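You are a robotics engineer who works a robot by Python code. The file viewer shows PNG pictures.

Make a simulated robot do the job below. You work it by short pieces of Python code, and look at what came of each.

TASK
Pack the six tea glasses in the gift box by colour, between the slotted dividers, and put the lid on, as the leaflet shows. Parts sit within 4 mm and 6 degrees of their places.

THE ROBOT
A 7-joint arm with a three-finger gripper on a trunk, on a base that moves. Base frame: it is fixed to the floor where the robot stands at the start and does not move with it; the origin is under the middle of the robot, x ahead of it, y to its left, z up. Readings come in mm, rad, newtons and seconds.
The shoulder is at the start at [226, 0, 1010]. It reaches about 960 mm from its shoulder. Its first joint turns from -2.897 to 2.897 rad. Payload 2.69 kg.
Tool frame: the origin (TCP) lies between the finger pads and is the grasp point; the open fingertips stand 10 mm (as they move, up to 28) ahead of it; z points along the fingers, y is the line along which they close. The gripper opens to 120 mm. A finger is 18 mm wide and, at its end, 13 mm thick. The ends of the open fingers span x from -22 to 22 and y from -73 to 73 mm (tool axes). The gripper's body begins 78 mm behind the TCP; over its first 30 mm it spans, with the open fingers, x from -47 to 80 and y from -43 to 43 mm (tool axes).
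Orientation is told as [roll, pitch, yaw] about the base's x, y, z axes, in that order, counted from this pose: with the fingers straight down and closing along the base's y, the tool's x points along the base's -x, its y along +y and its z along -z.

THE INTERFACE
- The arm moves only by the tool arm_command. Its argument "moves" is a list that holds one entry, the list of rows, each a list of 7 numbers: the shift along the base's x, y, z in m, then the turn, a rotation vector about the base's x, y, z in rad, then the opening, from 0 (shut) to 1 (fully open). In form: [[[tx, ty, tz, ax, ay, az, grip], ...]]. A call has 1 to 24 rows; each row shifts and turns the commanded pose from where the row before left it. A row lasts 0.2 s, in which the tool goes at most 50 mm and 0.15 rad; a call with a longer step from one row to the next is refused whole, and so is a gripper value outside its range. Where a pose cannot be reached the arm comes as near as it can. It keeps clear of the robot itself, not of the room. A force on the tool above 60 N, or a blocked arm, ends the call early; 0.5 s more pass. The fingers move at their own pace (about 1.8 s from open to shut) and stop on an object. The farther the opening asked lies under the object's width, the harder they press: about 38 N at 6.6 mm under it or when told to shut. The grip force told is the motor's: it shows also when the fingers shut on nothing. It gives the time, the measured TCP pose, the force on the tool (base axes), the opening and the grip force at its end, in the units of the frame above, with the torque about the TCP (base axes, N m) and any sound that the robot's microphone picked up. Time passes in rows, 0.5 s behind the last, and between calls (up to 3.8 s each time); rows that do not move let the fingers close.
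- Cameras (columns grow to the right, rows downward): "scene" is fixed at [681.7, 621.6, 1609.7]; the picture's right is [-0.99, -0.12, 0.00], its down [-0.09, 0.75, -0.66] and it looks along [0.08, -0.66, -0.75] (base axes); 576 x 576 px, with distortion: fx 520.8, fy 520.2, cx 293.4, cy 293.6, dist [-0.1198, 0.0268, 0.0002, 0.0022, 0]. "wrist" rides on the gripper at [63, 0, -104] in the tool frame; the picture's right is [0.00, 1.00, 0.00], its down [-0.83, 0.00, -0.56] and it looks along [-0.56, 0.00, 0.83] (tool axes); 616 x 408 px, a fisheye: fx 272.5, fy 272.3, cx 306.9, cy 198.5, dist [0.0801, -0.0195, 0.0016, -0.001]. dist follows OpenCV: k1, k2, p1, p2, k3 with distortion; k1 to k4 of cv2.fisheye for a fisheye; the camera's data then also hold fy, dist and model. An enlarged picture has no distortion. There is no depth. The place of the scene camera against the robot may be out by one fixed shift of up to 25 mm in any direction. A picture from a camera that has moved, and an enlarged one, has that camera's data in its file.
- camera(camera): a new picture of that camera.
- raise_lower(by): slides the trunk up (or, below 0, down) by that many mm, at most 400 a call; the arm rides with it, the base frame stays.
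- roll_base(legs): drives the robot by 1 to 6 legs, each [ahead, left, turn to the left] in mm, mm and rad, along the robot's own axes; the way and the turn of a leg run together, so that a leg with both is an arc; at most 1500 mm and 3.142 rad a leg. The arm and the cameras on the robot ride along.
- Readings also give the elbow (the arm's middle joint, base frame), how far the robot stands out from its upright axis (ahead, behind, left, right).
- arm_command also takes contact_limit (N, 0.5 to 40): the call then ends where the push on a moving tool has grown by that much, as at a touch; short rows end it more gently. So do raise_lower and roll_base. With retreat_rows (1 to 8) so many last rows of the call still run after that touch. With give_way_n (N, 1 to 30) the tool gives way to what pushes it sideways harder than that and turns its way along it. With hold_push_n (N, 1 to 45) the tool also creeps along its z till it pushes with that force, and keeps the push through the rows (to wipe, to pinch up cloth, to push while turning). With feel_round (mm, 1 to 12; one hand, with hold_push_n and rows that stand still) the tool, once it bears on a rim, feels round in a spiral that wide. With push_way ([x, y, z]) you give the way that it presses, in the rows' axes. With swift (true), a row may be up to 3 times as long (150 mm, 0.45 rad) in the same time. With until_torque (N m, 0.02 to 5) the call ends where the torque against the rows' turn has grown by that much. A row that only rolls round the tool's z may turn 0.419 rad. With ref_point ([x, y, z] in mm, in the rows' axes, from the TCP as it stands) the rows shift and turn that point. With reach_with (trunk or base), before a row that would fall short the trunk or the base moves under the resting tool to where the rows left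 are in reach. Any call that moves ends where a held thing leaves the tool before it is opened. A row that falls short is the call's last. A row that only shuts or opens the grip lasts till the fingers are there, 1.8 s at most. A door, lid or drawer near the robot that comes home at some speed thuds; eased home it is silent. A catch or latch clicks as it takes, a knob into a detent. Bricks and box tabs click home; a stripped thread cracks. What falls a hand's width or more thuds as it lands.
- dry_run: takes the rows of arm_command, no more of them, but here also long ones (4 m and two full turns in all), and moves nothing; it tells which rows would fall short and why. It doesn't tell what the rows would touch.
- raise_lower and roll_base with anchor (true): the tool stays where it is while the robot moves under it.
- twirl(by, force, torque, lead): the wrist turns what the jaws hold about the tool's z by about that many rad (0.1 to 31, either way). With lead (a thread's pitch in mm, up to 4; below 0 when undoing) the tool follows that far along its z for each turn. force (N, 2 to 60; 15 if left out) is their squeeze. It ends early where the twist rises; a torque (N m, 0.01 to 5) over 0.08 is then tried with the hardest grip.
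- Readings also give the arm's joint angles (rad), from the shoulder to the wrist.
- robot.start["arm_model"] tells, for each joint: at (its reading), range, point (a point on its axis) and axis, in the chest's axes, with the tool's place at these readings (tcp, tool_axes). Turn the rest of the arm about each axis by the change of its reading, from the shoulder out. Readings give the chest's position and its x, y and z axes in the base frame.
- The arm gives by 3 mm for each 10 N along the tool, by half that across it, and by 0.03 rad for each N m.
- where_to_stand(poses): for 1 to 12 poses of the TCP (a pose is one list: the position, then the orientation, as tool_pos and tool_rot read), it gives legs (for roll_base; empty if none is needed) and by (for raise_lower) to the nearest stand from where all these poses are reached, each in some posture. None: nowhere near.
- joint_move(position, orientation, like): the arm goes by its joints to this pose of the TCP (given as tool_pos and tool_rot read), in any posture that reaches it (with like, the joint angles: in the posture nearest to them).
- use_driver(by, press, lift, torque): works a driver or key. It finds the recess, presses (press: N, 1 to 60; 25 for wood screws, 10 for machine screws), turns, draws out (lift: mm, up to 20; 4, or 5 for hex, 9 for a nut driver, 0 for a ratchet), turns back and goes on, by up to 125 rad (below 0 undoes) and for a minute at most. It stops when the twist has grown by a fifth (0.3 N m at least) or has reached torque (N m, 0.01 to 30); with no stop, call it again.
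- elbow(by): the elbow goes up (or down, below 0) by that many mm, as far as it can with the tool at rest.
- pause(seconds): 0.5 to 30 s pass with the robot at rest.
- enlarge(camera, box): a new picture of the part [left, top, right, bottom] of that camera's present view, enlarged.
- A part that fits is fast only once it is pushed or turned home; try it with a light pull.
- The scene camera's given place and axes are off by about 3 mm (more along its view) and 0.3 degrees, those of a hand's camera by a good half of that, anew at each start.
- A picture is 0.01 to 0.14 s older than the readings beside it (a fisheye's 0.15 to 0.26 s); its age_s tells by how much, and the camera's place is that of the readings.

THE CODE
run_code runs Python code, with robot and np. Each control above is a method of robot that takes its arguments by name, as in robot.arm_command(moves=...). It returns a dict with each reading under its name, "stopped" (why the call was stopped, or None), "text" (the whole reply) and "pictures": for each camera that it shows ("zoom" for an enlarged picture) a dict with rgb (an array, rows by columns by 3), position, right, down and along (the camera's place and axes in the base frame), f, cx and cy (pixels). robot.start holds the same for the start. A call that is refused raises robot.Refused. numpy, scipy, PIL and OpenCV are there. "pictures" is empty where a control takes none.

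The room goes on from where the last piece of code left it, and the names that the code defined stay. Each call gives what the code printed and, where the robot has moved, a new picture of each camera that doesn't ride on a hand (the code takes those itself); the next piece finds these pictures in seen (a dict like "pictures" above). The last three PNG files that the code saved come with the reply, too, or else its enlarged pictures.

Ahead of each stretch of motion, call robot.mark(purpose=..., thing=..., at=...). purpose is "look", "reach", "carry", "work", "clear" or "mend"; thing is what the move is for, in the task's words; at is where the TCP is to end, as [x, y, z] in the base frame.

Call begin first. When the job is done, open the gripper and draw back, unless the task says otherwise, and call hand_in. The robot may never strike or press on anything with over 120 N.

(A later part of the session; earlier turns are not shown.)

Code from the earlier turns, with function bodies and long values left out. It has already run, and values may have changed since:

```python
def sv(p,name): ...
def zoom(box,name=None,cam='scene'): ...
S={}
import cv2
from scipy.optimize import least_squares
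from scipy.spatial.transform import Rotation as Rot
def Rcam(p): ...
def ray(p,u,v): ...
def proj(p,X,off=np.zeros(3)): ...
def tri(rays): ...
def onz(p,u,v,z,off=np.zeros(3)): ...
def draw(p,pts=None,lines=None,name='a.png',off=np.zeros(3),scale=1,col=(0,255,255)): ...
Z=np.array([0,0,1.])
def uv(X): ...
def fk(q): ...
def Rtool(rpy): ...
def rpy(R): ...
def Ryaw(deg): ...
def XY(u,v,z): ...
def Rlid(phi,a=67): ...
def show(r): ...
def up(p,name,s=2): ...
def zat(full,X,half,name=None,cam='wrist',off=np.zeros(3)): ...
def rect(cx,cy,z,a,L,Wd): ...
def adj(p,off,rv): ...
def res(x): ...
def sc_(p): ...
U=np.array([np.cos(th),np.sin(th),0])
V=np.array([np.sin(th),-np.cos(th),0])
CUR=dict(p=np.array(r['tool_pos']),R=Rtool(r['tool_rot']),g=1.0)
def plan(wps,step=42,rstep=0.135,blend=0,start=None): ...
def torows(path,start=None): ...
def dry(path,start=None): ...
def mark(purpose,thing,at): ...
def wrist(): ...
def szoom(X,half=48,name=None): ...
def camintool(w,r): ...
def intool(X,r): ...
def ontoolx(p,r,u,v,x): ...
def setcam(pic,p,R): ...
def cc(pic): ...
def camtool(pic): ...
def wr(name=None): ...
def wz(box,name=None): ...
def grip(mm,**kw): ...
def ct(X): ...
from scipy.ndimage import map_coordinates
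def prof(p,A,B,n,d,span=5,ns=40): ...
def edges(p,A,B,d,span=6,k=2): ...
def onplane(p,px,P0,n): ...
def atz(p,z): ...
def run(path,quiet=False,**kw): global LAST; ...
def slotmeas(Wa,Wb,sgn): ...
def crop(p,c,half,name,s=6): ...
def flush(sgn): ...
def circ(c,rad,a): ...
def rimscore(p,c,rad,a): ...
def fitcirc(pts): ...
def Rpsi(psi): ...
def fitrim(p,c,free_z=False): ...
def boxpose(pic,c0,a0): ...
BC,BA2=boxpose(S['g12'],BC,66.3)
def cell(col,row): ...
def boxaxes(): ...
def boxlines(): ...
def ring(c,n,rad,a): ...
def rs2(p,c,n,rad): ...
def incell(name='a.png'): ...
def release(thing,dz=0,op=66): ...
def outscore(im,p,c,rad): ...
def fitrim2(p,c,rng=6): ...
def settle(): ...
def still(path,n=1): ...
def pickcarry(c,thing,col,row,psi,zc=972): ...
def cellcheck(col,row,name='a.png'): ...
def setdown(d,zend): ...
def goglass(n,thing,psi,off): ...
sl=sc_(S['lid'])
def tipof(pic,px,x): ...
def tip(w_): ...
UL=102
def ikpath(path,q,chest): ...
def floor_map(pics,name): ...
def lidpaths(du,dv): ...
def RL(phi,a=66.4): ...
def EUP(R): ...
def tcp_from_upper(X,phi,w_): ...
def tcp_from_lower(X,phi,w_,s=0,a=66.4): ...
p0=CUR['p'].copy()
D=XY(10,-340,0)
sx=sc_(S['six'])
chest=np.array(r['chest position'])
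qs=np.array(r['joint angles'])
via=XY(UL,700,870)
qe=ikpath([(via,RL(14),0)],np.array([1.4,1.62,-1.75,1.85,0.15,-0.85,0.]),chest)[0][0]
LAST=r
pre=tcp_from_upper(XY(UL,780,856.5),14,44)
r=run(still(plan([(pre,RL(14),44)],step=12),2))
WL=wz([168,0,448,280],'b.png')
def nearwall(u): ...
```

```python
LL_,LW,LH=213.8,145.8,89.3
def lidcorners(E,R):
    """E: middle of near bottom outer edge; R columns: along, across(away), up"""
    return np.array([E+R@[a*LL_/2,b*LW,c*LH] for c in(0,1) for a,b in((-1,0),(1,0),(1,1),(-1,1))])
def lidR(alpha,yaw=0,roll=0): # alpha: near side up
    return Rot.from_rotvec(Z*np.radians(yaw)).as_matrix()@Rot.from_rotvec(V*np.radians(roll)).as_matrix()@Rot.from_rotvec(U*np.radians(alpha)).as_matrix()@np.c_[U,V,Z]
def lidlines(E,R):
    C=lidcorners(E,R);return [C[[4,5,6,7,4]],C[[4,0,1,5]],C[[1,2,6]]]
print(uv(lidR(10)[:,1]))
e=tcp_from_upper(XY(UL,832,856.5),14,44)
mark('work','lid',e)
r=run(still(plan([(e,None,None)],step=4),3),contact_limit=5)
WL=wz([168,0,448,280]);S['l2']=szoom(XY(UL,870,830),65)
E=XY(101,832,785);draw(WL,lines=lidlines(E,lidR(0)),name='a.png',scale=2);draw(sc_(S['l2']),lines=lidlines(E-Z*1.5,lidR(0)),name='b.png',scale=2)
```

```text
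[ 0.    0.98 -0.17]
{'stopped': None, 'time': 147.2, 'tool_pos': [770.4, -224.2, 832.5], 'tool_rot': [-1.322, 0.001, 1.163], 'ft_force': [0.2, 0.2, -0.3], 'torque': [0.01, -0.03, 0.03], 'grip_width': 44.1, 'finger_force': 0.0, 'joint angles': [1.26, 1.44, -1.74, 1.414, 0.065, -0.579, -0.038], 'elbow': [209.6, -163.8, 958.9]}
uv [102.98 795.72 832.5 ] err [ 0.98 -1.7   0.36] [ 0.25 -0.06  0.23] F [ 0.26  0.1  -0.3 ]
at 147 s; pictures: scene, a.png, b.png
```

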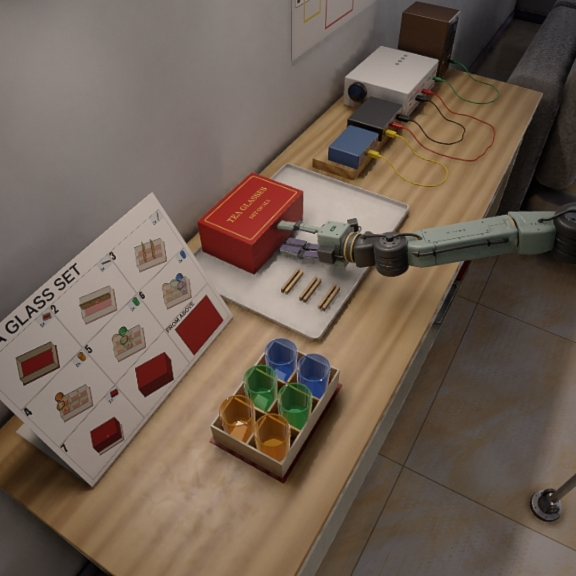

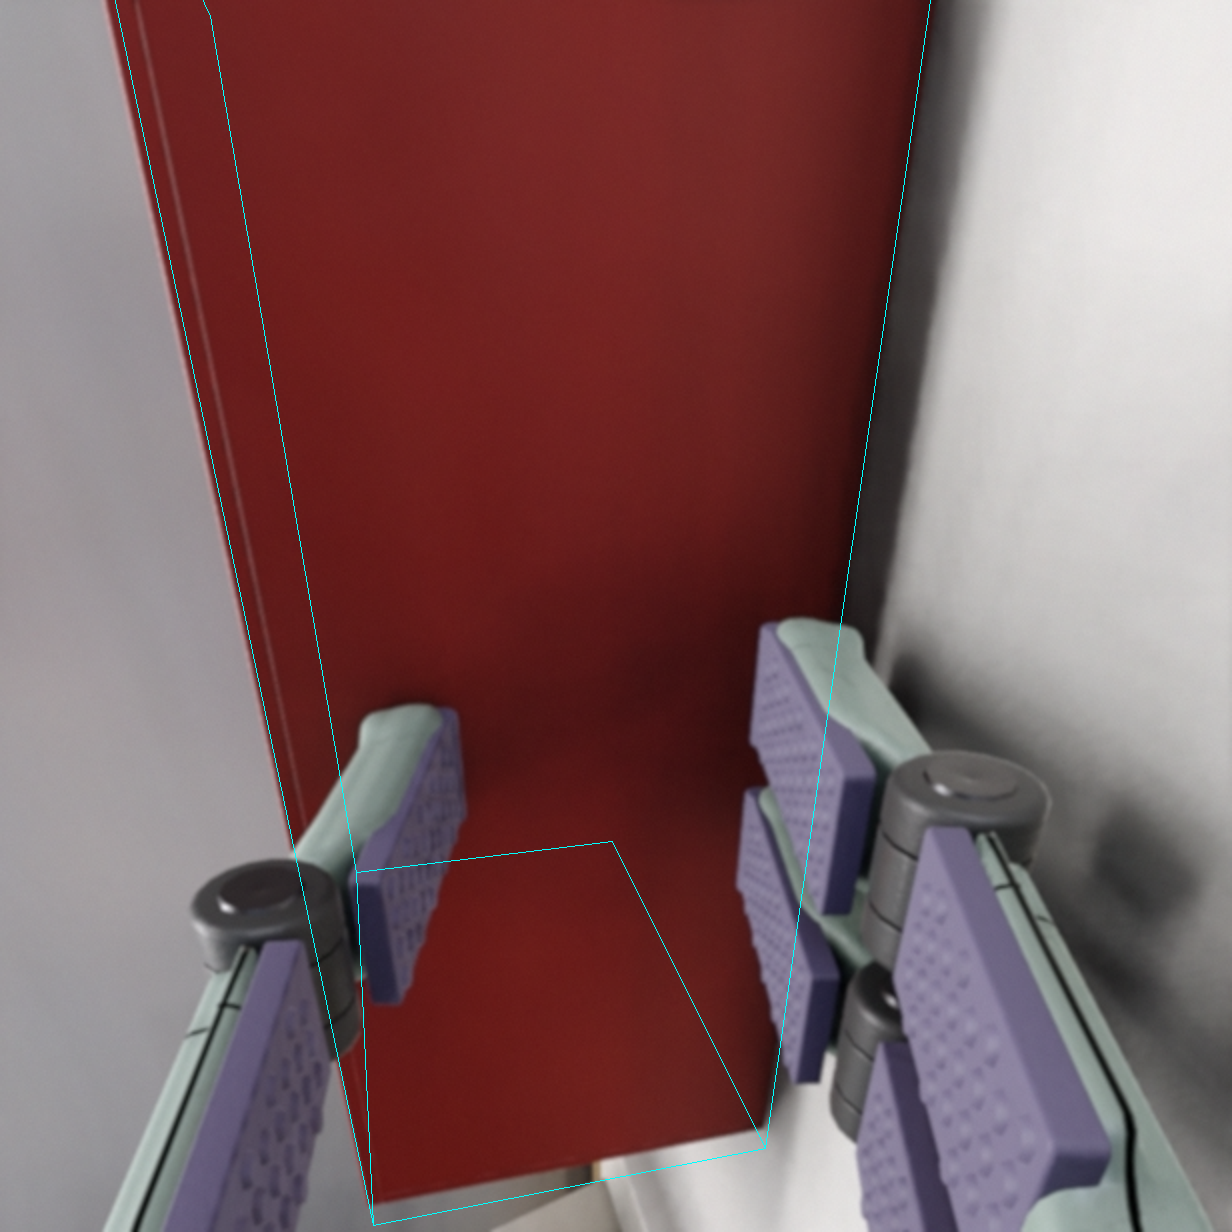

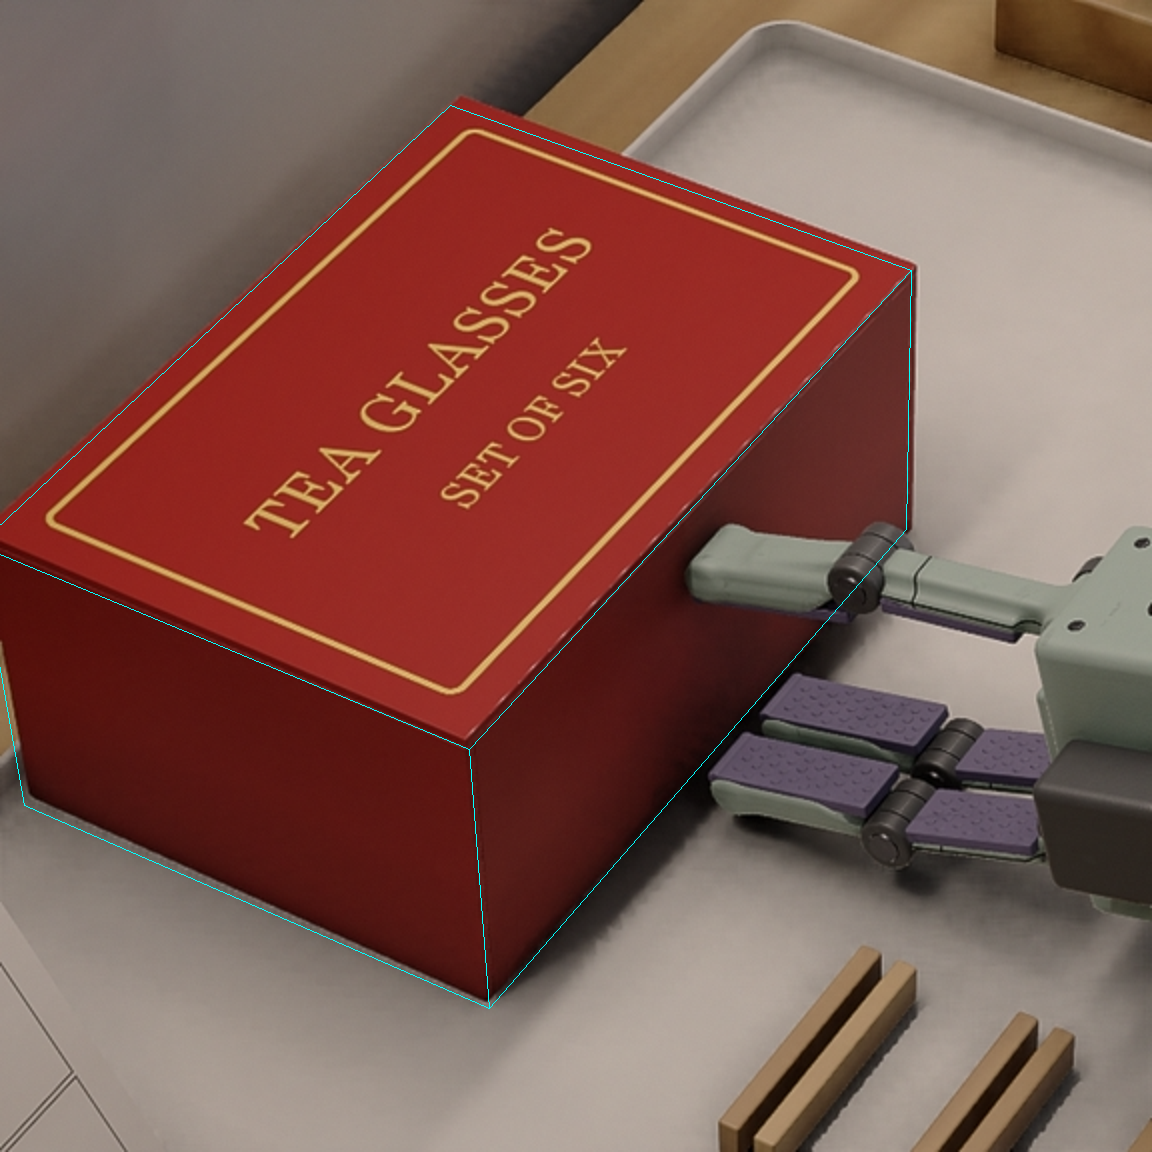

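```python
def redness(p):
    im=cv2.GaussianBlur(p['rgb'].astype('f'),(0,0),0.8);return im
def fitlid(pics,x0,free=(0,1,2,3,4,5),prior=(30,30,30,10,5,3),verbose=True):
    """x = u,v,z of E, alpha,yaw,roll ; pics = list of (pic, edge list)"""
    x=np.array(x0,float);ims=[redness(p) for p,_ in pics]
    def C(x): return lidcorners(XY(*x[:3]),lidR(*x[3:]))
    for span in(22,12,6,4):
        obs=[]
        for (p,el),im in zip(pics,ims):
            Cc=C(x);cen=proj(p,Cc.mean(0))[0];H_,W_=im.shape[:2]
            for i,j in el:
                for t_ in np.linspace(.04,.96,28):
                    X=Cc[i]+(Cc[j]-Cc[i])*t_;q,q2=proj(p,[X,X+(Cc[j]-Cc[i])*.01]);d=(q2-q)/np.linalg.norm(q2-q);n=np.array([-d[1],d[0]])
                    if n@(q-cen)<0:n=-n
                    if not(6<q[0]<W_-6 and 6<q[1]<H_-6): continue
                    o=np.arange(-span-3,span+3.1,.25);pp=q+o[:,None]*n
                    col=np.stack([map_coordinates(im[...,k],[pp[:,1],pp[:,0]],order=1,mode='nearest') for k in range(3)],1)
                    red=(col[:,0]-col[:,1])/(col[:,0]+col[:,1]+8)-np.abs(col[:,1]-col[:,2])/(col[:,1]+col[:,2]+25)
                    isr=red>.22;k=np.where(isr[:-1]&~isr[1:])[0]
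                    if len(k)==0: continue
                    k=k[-1]
                    if k<10 or k>len(o)-11: continue
                    gg=np.linalg.norm(np.gradient(col,axis=0),axis=1)[k-8:k+9];wgt=gg**3;oo=(o[k-8:k+9]*wgt).sum()/wgt.sum()
                    obs.append((p,i,j,t_,q+oo*n,n))
        fr=list(free)
        def res(y):
            xx=x.copy();xx[fr]=y;Cc=C(xx);out=[]
            for p,_ in pics:
                ob=[o for o in obs if o[0] is p]
                if ob:
                    q=proj(p,[Cc[o[1]]+(Cc[o[2]]-Cc[o[1]])*o[3] for o in ob]);out+=list(((q-np.array([o[4] for o in ob]))*np.array([o[5] for o in ob])).sum(1))
            return np.r_[out,((xx-np.array(x0))/np.array(prior))[fr]]
        f=least_squares(res,x[fr],loss='cauchy',f_scale=max(span/6,.5));x[fr]=f.x
    if verbose: print('lid',x,len(obs),'med',round(float(np.median(np.abs(f.fun))),2))
    return x
ES=[(4,7),(7,6),(6,2),(2,1),(1,0),(0,4)];EW=[(0,1),(4,5),(1,5),(0,4)]
def lidview(x0,half=72,freeS=(0,1,2,3,4,5)):
    global WL,SL
    wr();WL=wz([138,0,478,340]);cen=lidcorners(XY(*x0[:3]),lidR(*x0[3:])).mean(0);SL=sc_(szoom(cen-V*10,half))
    xs=fitlid([(SL,ES)],x0,free=freeS);xw=fitlid([(WL,EW)],x0)
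    draw(WL,lines=[lidcorners(XY(*xw[:3]),lidR(*xw[3:]))[[0,1,5,4,0]]],name='a.png',scale=2);draw(SL,lines=lidlines(XY(*xs[:3]),lidR(*xs[3:])),name='b.png',scale=2)
    Cc=lidcorners(XY(*xw[:3]),lidR(*xw[3:]));b0,b1,t0,t1=[ct(Cc[i]) for i in(0,1,4,5)]
    at=lambda a,b,x_:a+(b-a)*(x_-a[0])/(b[0]-a[0]);w_=LAST['grip_width']
    print('tool: bottom edge',at(b0,b1,22),at(b0,b1,-22),'top',at(t0,t1,0),'w/2',w_/2,'tip',round(tip(w_),1))
    return xs,xw
e=tcp_from_upper(XY(UL,837,856.5),14,44)
r=run(still(plan([(e,None,None)],step=1.3),3),contact_limit=3)
xs,xw=lidview([98,835,785,0,0,0])
```

```text
{'stopped': None, 'time': 149.0, 'tool_pos': [775.6, -227.1, 832.6], 'tool_rot': [-1.325, 0.002, 1.16], 'ft_force': [-1.1, -0.1, 0.4], 'torque': [-0.06, -0.03, -0.01], 'grip_width': 44.1, 'finger_force': 0.1, 'joint angles': [1.246, 1.44, -1.737, 1.391, 0.066, -0.571, -0.04], 'elbow': [211.3, -160.3, 959.6]}
uv [102.4  801.65 832.6 ] err [ 0.4  -0.77  0.46] [ 0.08 -0.11  0.06] F [-0.53 -0.97  0.4 ]
cam-tool err [1.78 0.13 0.57] [-0.02 -0.06  0.2 ]
lid [ 97.17 837.82 782.61  -0.3   -0.24  -0.8 ] 162 med 0.18
lid [ 94.92 836.09 784.98  -0.3   -0.8   -0.07] 61 med 0.09
tool: bottom edge [22.   37.65 43.87] [-22.    37.55  44.48] top [  0.   -48.93  22.12] w/2 22.05 tip 27.7
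at 149 s; pictures: scene, a.png, b.png
```

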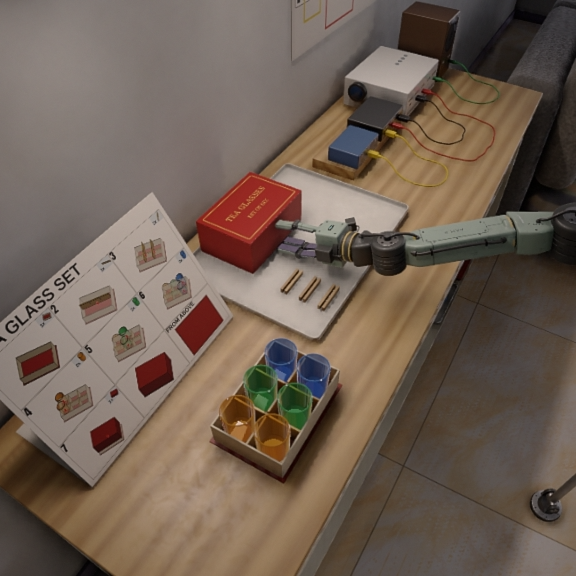

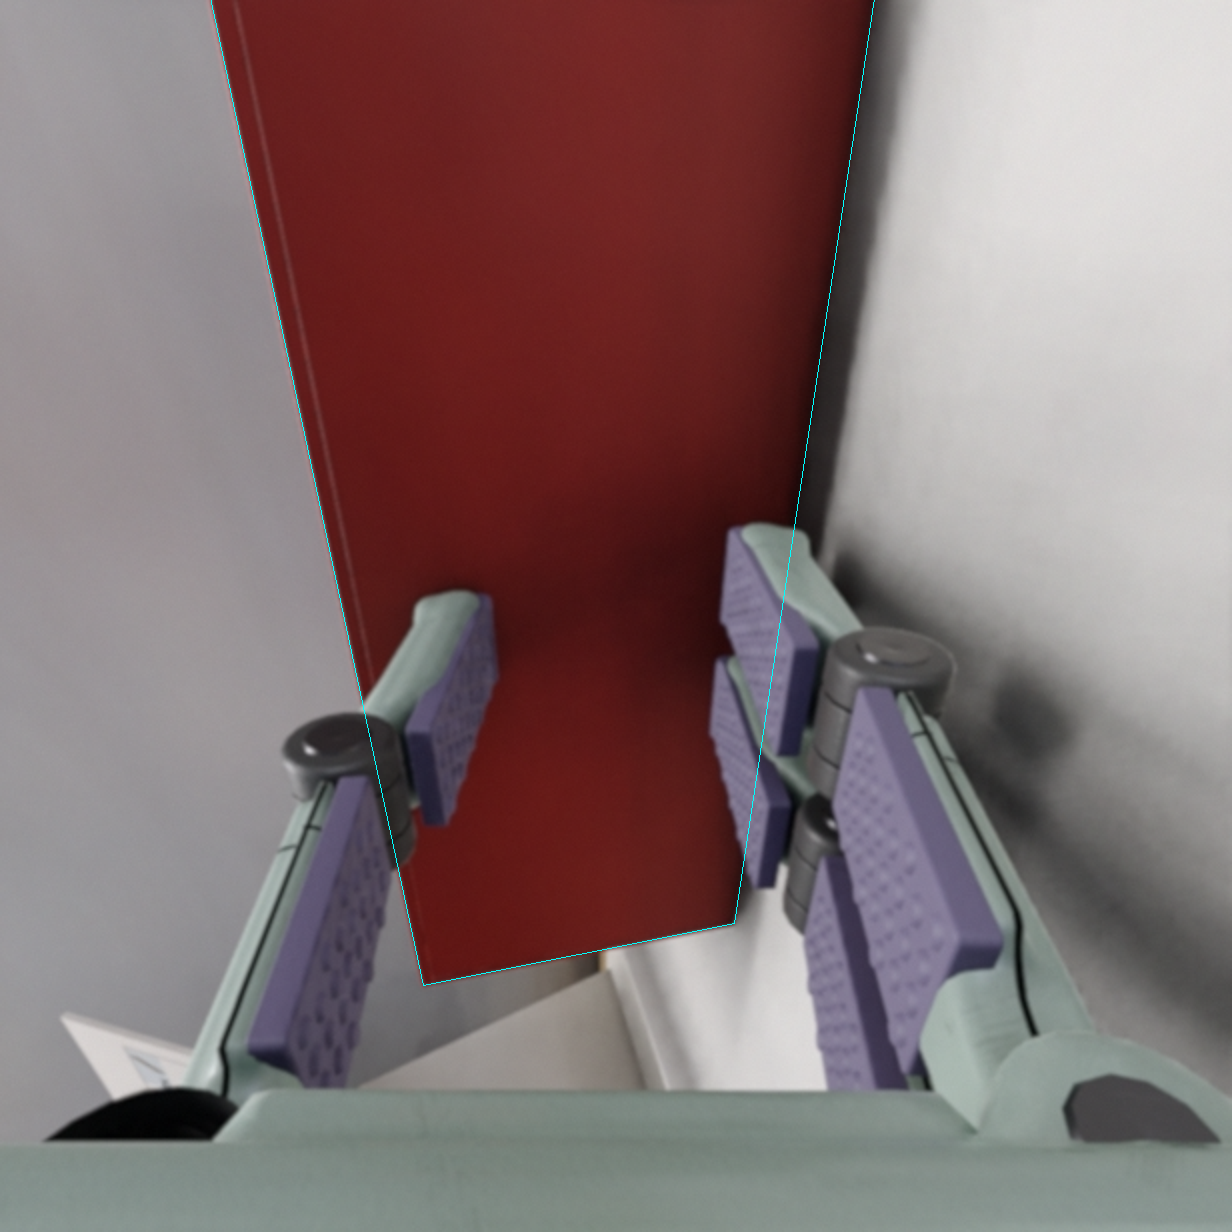

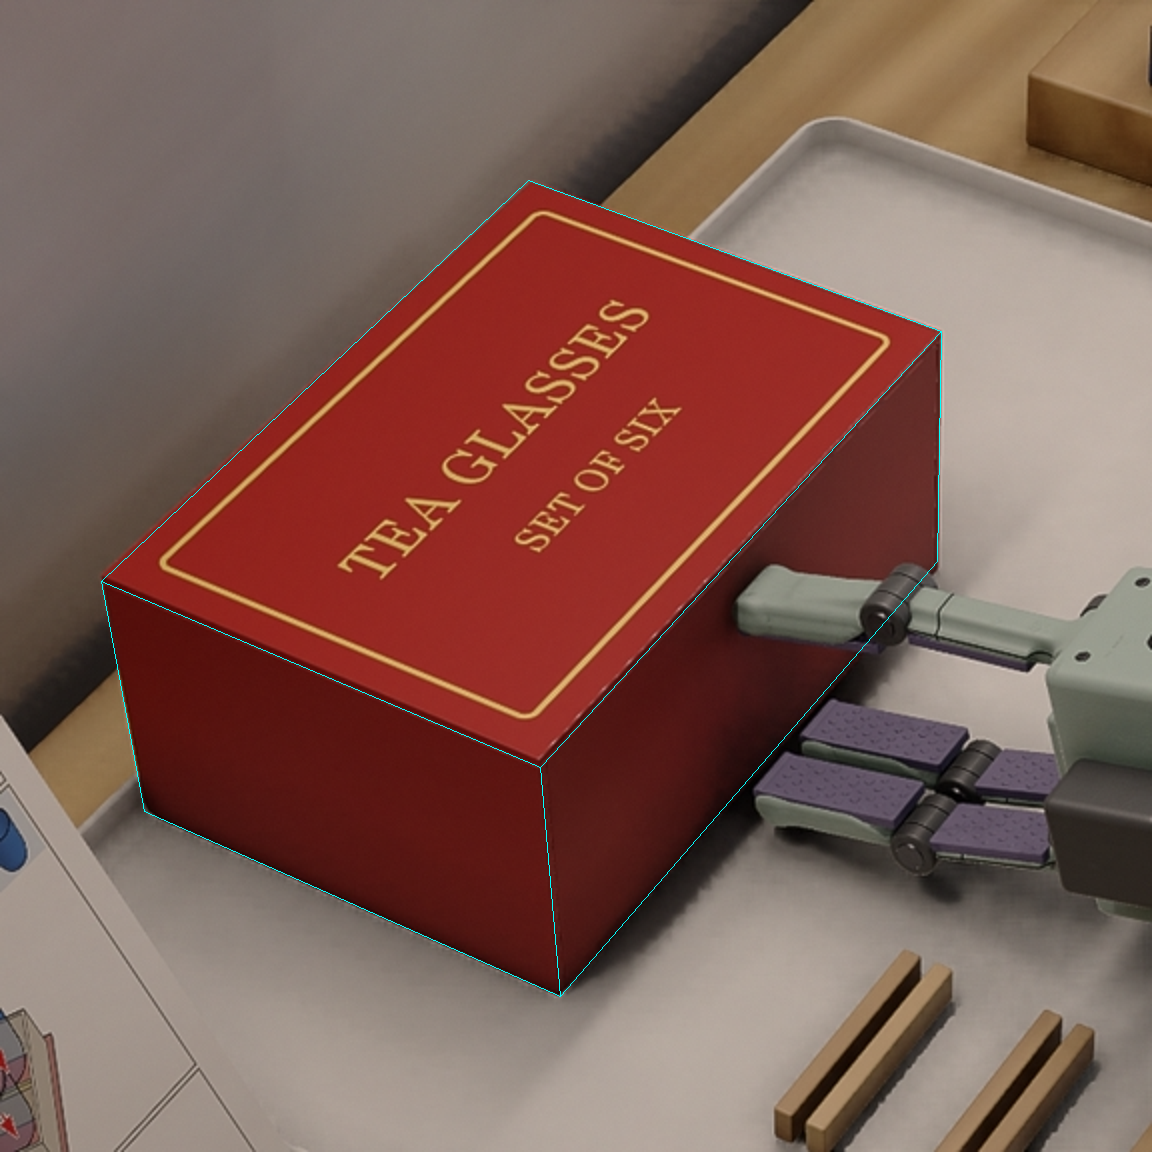

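```python
# refine the lid's size from its corners in two scene pictures
pxs={4:(941,331),5:(539,761),6:(103,578),7:(529,180),0:(938,567),1:(561,995),2:(145,811)}
px0={6:(34,264),5:(287,380),4:(529,131),7:(291,36),2:(55,400),1:(293,514),0:(522,267)}
def res(x):
    global LL_,LW,LH
    LL_,LW,LH=x[:3];C=lidcorners(XY(x[3],x[4],783.5),lidR(0,x[5]));C0=lidcorners(XY(x[6],x[7],783.5),lidR(0,x[8]))
    return np.r_[(proj(SL,C[list(pxs)])-(np.array(list(pxs.values()))/2-.25)).ravel(),(proj(sl,C0[list(px0)])-np.array(list(px0.values()))).ravel()]
f=least_squares(res,[213,145,90,97,837,0,100,790,-2.5]);print(f.x,f.fun);LL_,LW,LH=f.x[:3]
e=tcp_from_upper(XY(UL,840,856.5),14,44)
r=run(still(plan([(e,None,None)],step=1.5),3),contact_limit=4)
xs,xw=lidview([97,839,783.5,0,0,0],freeS=(0,1,4))
```

```text
[213.91 145.25  89.85  98.39 837.25  -0.19 101.43 791.34  -2.57] [ 0.22  0.17  0.93 -0.61 -0.43 -0.49  0.57  1.46 -0.41 -0.56 -0.74 -0.36 -0.19  0.66  0.1  -0.27 -0.3  -0.36  0.19 -0.23 -0.19  0.41 -0.29 -0.24
  0.31  1.01  0.19 -0.43]
{'stopped': None, 'time': 151.2, 'tool_pos': [778.6, -227.4, 832.5], 'tool_rot': [-1.325, 0.002, 1.162], 'ft_force': [-1.5, 1.0, 0.6], 'torque': [-0.03, -0.04, 0.0], 'grip_width': 44.1, 'finger_force': 0.0, 'joint angles': [1.234, 1.438, -1.735, 1.368, 0.068, -0.56, -0.042], 'elbow': [214.2, -159.4, 961.3]}
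uv [103.33 804.52 832.5 ] err [ 1.33 -0.91  0.36] [ 0.08 -0.11  0.18] F [ 0.32 -1.77  0.6 ]
cam-tool err [ 0.63  1.47 -0.5 ] [0.06 0.09 0.12]
lid [ 98.47 841.39 783.5    0.    -0.34   0.  ] 162 med 0.44
lid [ 95.92 839.98 784.89  -0.3   -0.98  -0.06] 60 med 0.09
tool: bottom edge [22.   37.54 44.69] [-22.    37.4   45.44] top [  0.   -49.6   22.88] w/2 22.05 tip 27.7
at 151 s; pictures: scene, a.png, b.png
```

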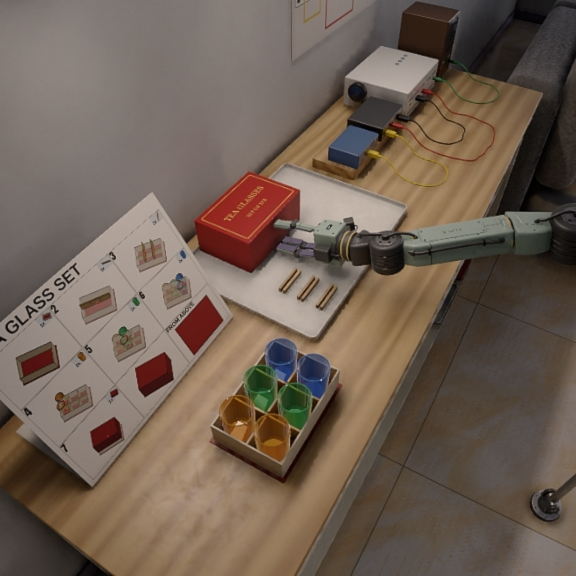

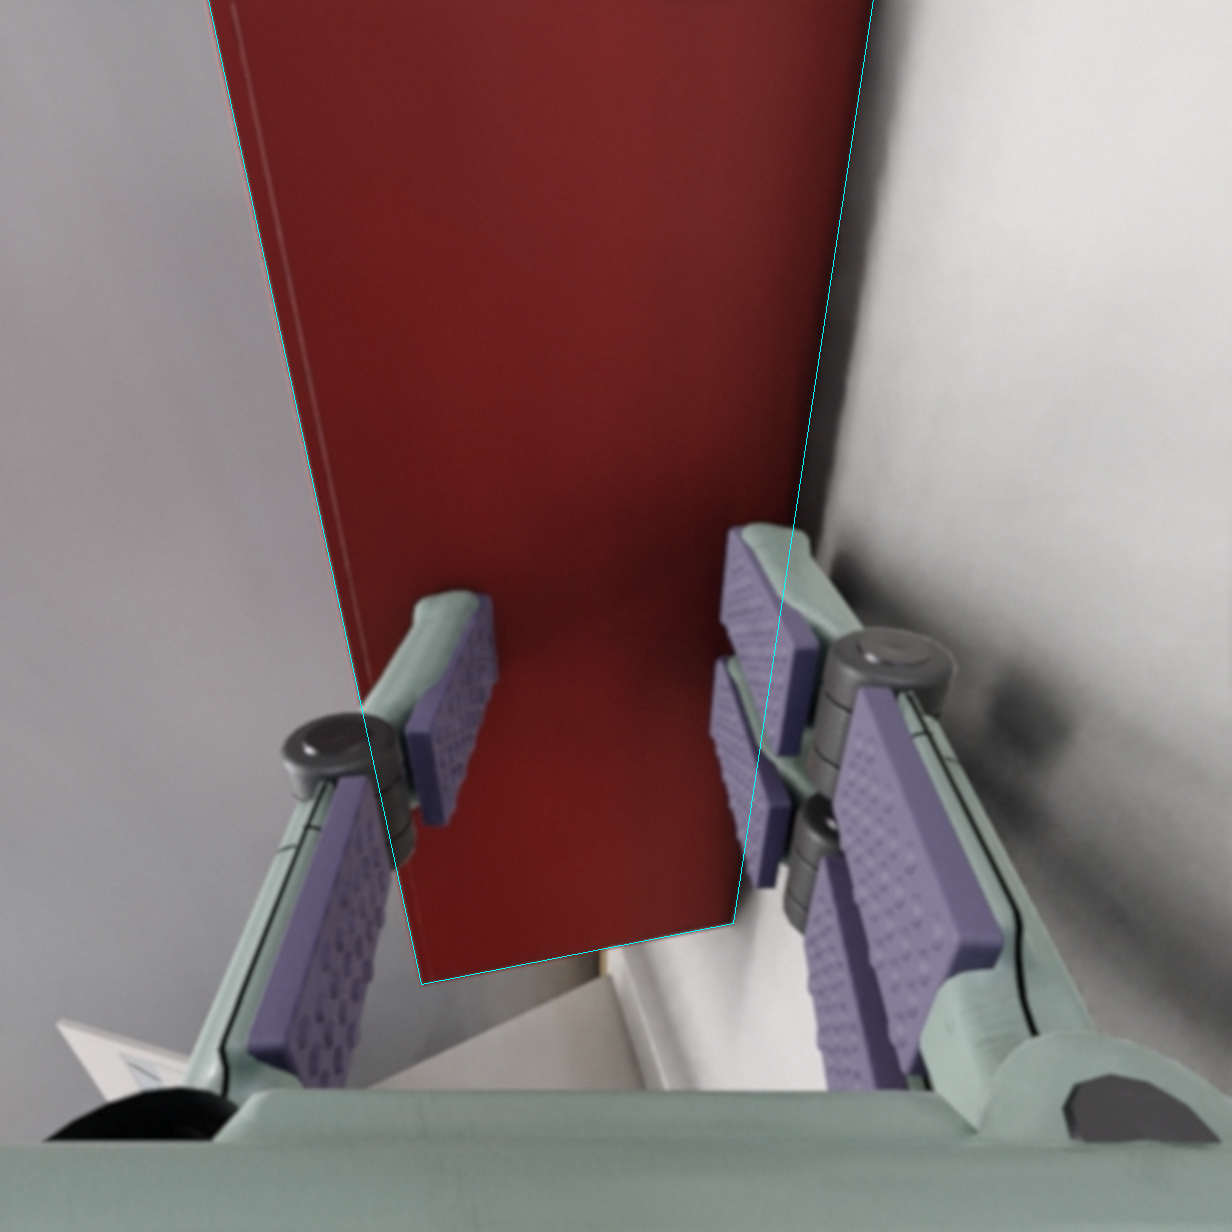

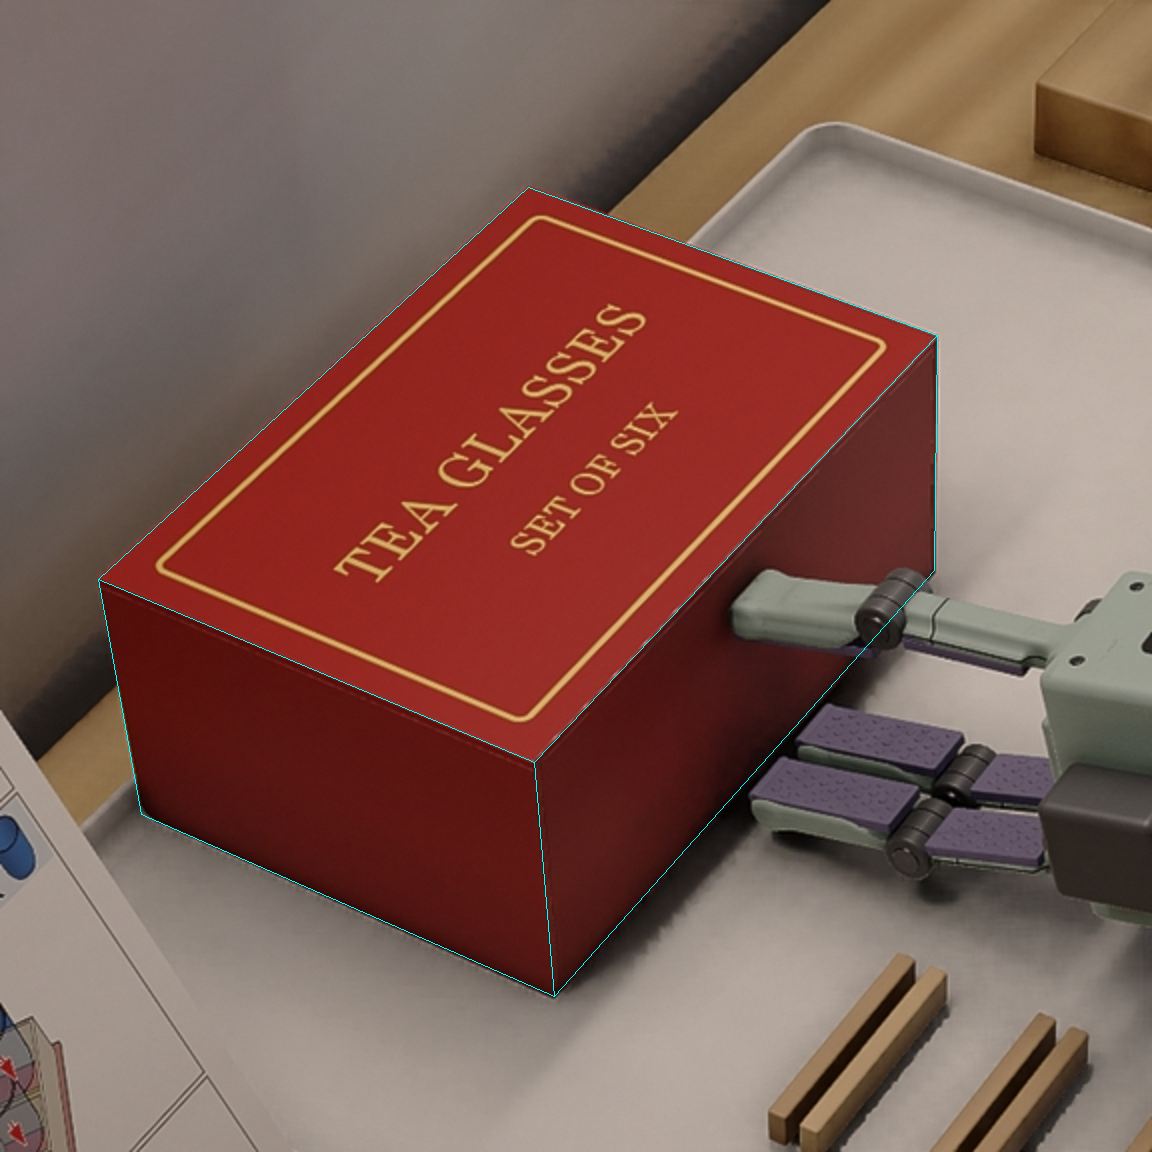

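```python
PV=XY(UL,985.3,787);C0=XY(UL,840,856.5)
def arc(al,C=None,P=None):
    C=C0 if C is None else C;P=PV if P is None else P
    return P+Rot.from_rotvec(U*np.radians(al)).apply(C-P)
als=np.r_[0.6,np.linspace(1.5,13,11)];ws=np.r_[[44]*3,44+3.4*np.arange(1,9),71.2]
path=[(tcp_from_upper(arc(a),14,w_),RL(14),(ws[max(i-1,0)])/120) for i,(a,w_) in enumerate(zip(als,ws))]
print([uv(p[0]).round(1).tolist() for p in path])
mark('work','lid',path[-1][0])
r=run(still(path,2))
xs,xw=lidview([98,844,816,13,-.3,0])
```

```text
[[102.0, 806.2, 833.7], [102.0, 807.3, 835.9], [102.0, 808.8, 838.8], [102.0, 810.1, 839.9], [102.0, 811.5, 841.0], [102.0, 813.0, 842.1], [102.0, 814.7, 843.1], [102.0, 816.4, 844.0], [102.0, 818.2, 845.0], [102.0, 820.2, 845.8], [102.0, 822.2, 846.6], [102.0, 824.2, 849.2]]
{'stopped': None, 'time': 154.0, 'tool_pos': [796.0, -235.7, 849.0], 'tool_rot': [-1.33, 0.001, 1.158], 'ft_force': [-1.0, 0.8, 0.4], 'torque': [-0.01, -0.08, -0.03], 'grip_width': 71.0, 'finger_force': 0.1, 'joint angles': [1.187, 1.484, -1.744, 1.295, 0.115, -0.529, -0.035], 'elbow': [232.2, -152.2, 973.4]}
uv [102.69 823.79 849.  ] err [ 0.69 -0.39 -0.18] [-0.2  -0.06 -0.05] F [ 0.33 -1.24  0.4 ]
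cam-tool err [ 1.54  1.04 -0.64] [-0.29  0.08  0.05]
lid [ 98.42 846.33 811.55  11.03  -0.43  -0.51] 164 med 0.26
lid [ 97.2  844.32 813.78  11.67  -1.29  -0.08] 73 med 0.1
tool: bottom edge [22.   29.55 27.73] [-22.    29.36  28.7 ] top [  0.   -60.32  24.56] w/2 35.5 tip 24.9
at 154 s; pictures: scene, a.png, b.png
```

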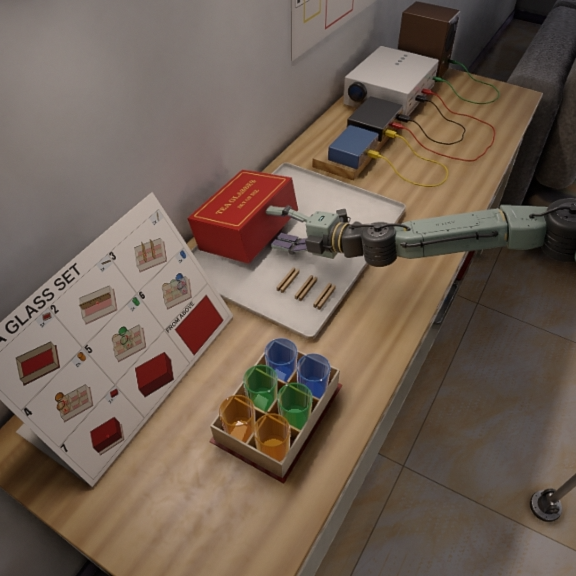

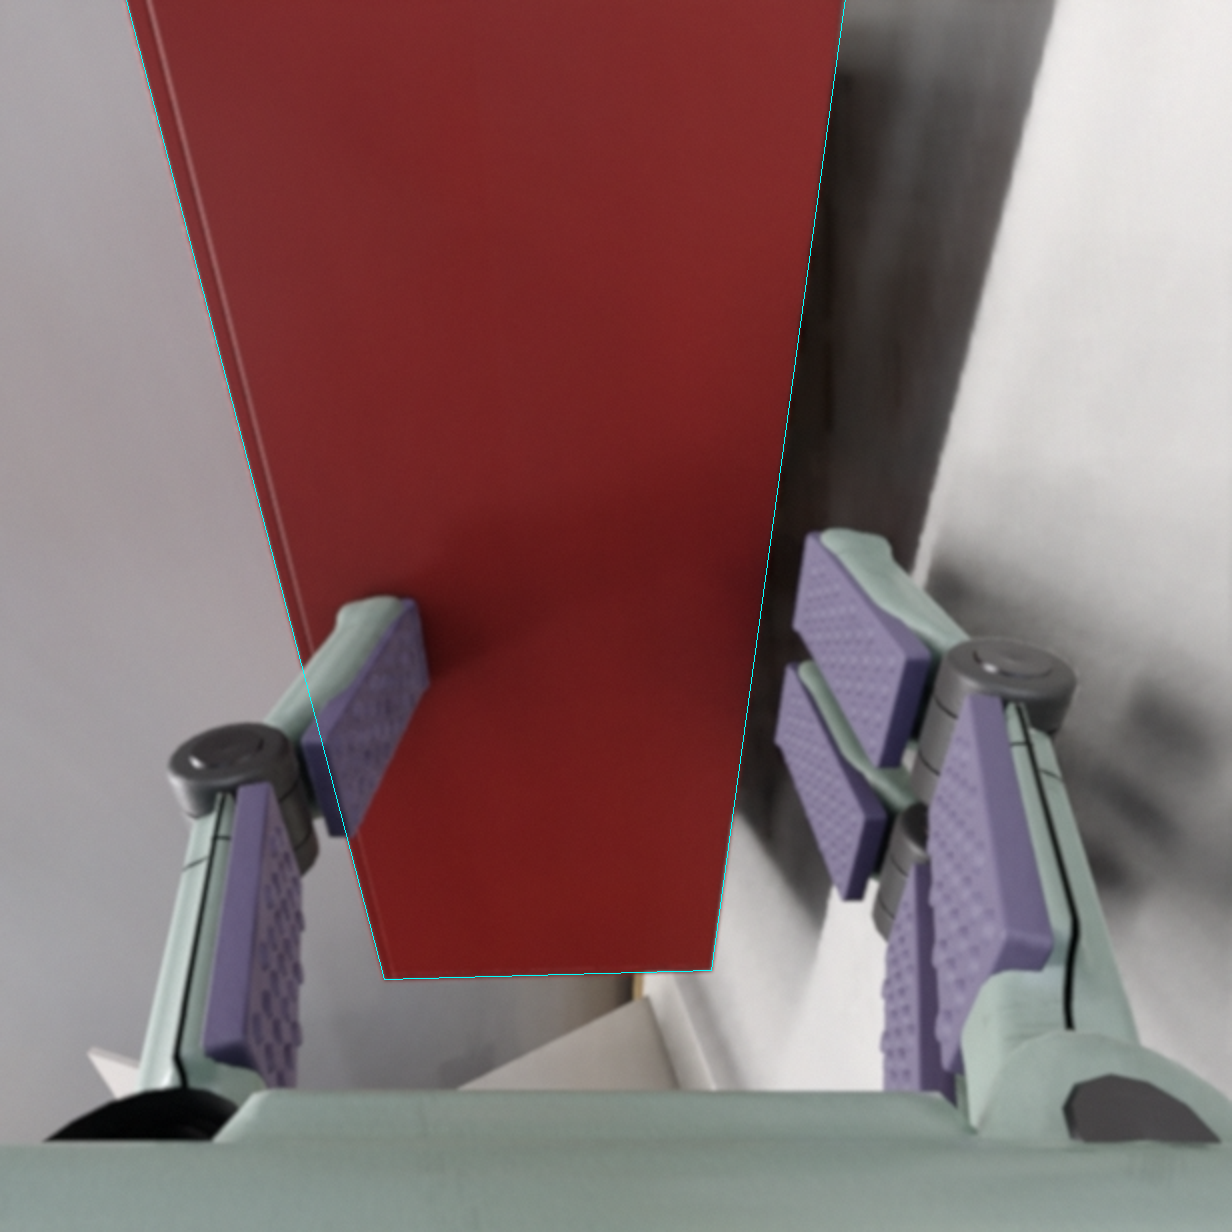

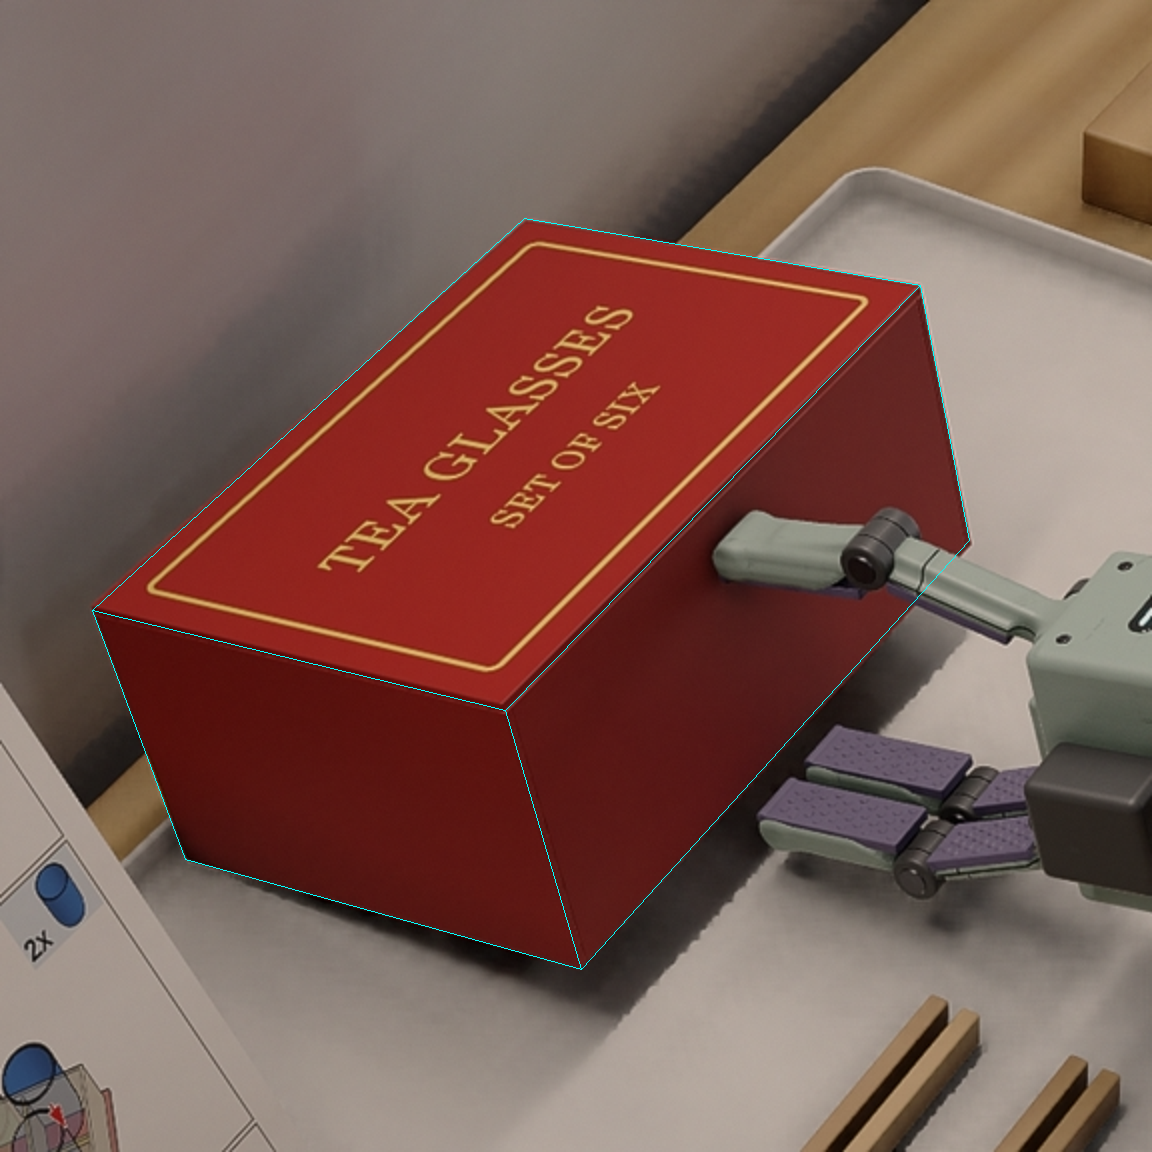

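```python
def tcp_pt(X,R,y,z): return X-R[:,2]*z-R[:,1]*y
C1=CUR['p']+CUR['R'][:,2]*24.9-CUR['R'][:,1]*38;P1=XY(UL,986.5,789)
path=[]
for t_ in np.r_[.06,np.linspace(.17,.94,7),1]:
    R_=RL(14-3*t_,66.4-.7*t_);path.append((tcp_pt(arc(10.5*t_,C1,P1),R_,-38,24.9),R_,CUR['g']))
mark('work','lid',path[-1][0])
r=run(still(path,2))
xs,xw=lidview([98,852,839,22,-.8,0])
```

```text
{'stopped': None, 'time': 156.3, 'tool_pos': [815.9, -245.3, 870.3], 'tool_rot': [-1.376, -0.002, 1.15], 'ft_force': [-1.7, 0.4, 0.0], 'torque': [-0.03, -0.04, 0.02], 'grip_width': 71.0, 'finger_force': 0.7, 'joint angles': [1.136, 1.478, -1.702, 1.203, 0.079, -0.497, -0.028], 'elbow': [247.7, -145.1, 972.0]}
uv [101.86 845.87 870.3 ] err [-0.53  1.27  0.85] [0.16 0.12 0.19] F [-0.31 -1.72  0.  ]
cam-tool err [0.78 1.82 0.04] [-0.05  0.21  0.16]
lid [ 97.22 854.   837.02  21.68  -0.29  -0.43] 164 med 0.22
lid [ 98.14 851.05 837.91  21.84  -1.67  -0.2 ] 73 med 0.05
tool: bottom edge [22.   29.72 12.11] [-22.    29.73  12.87] top [  0.   -58.52  29.39] w/2 35.5 tip 24.9
at 156 s; pictures: scene, a.png, b.png
```

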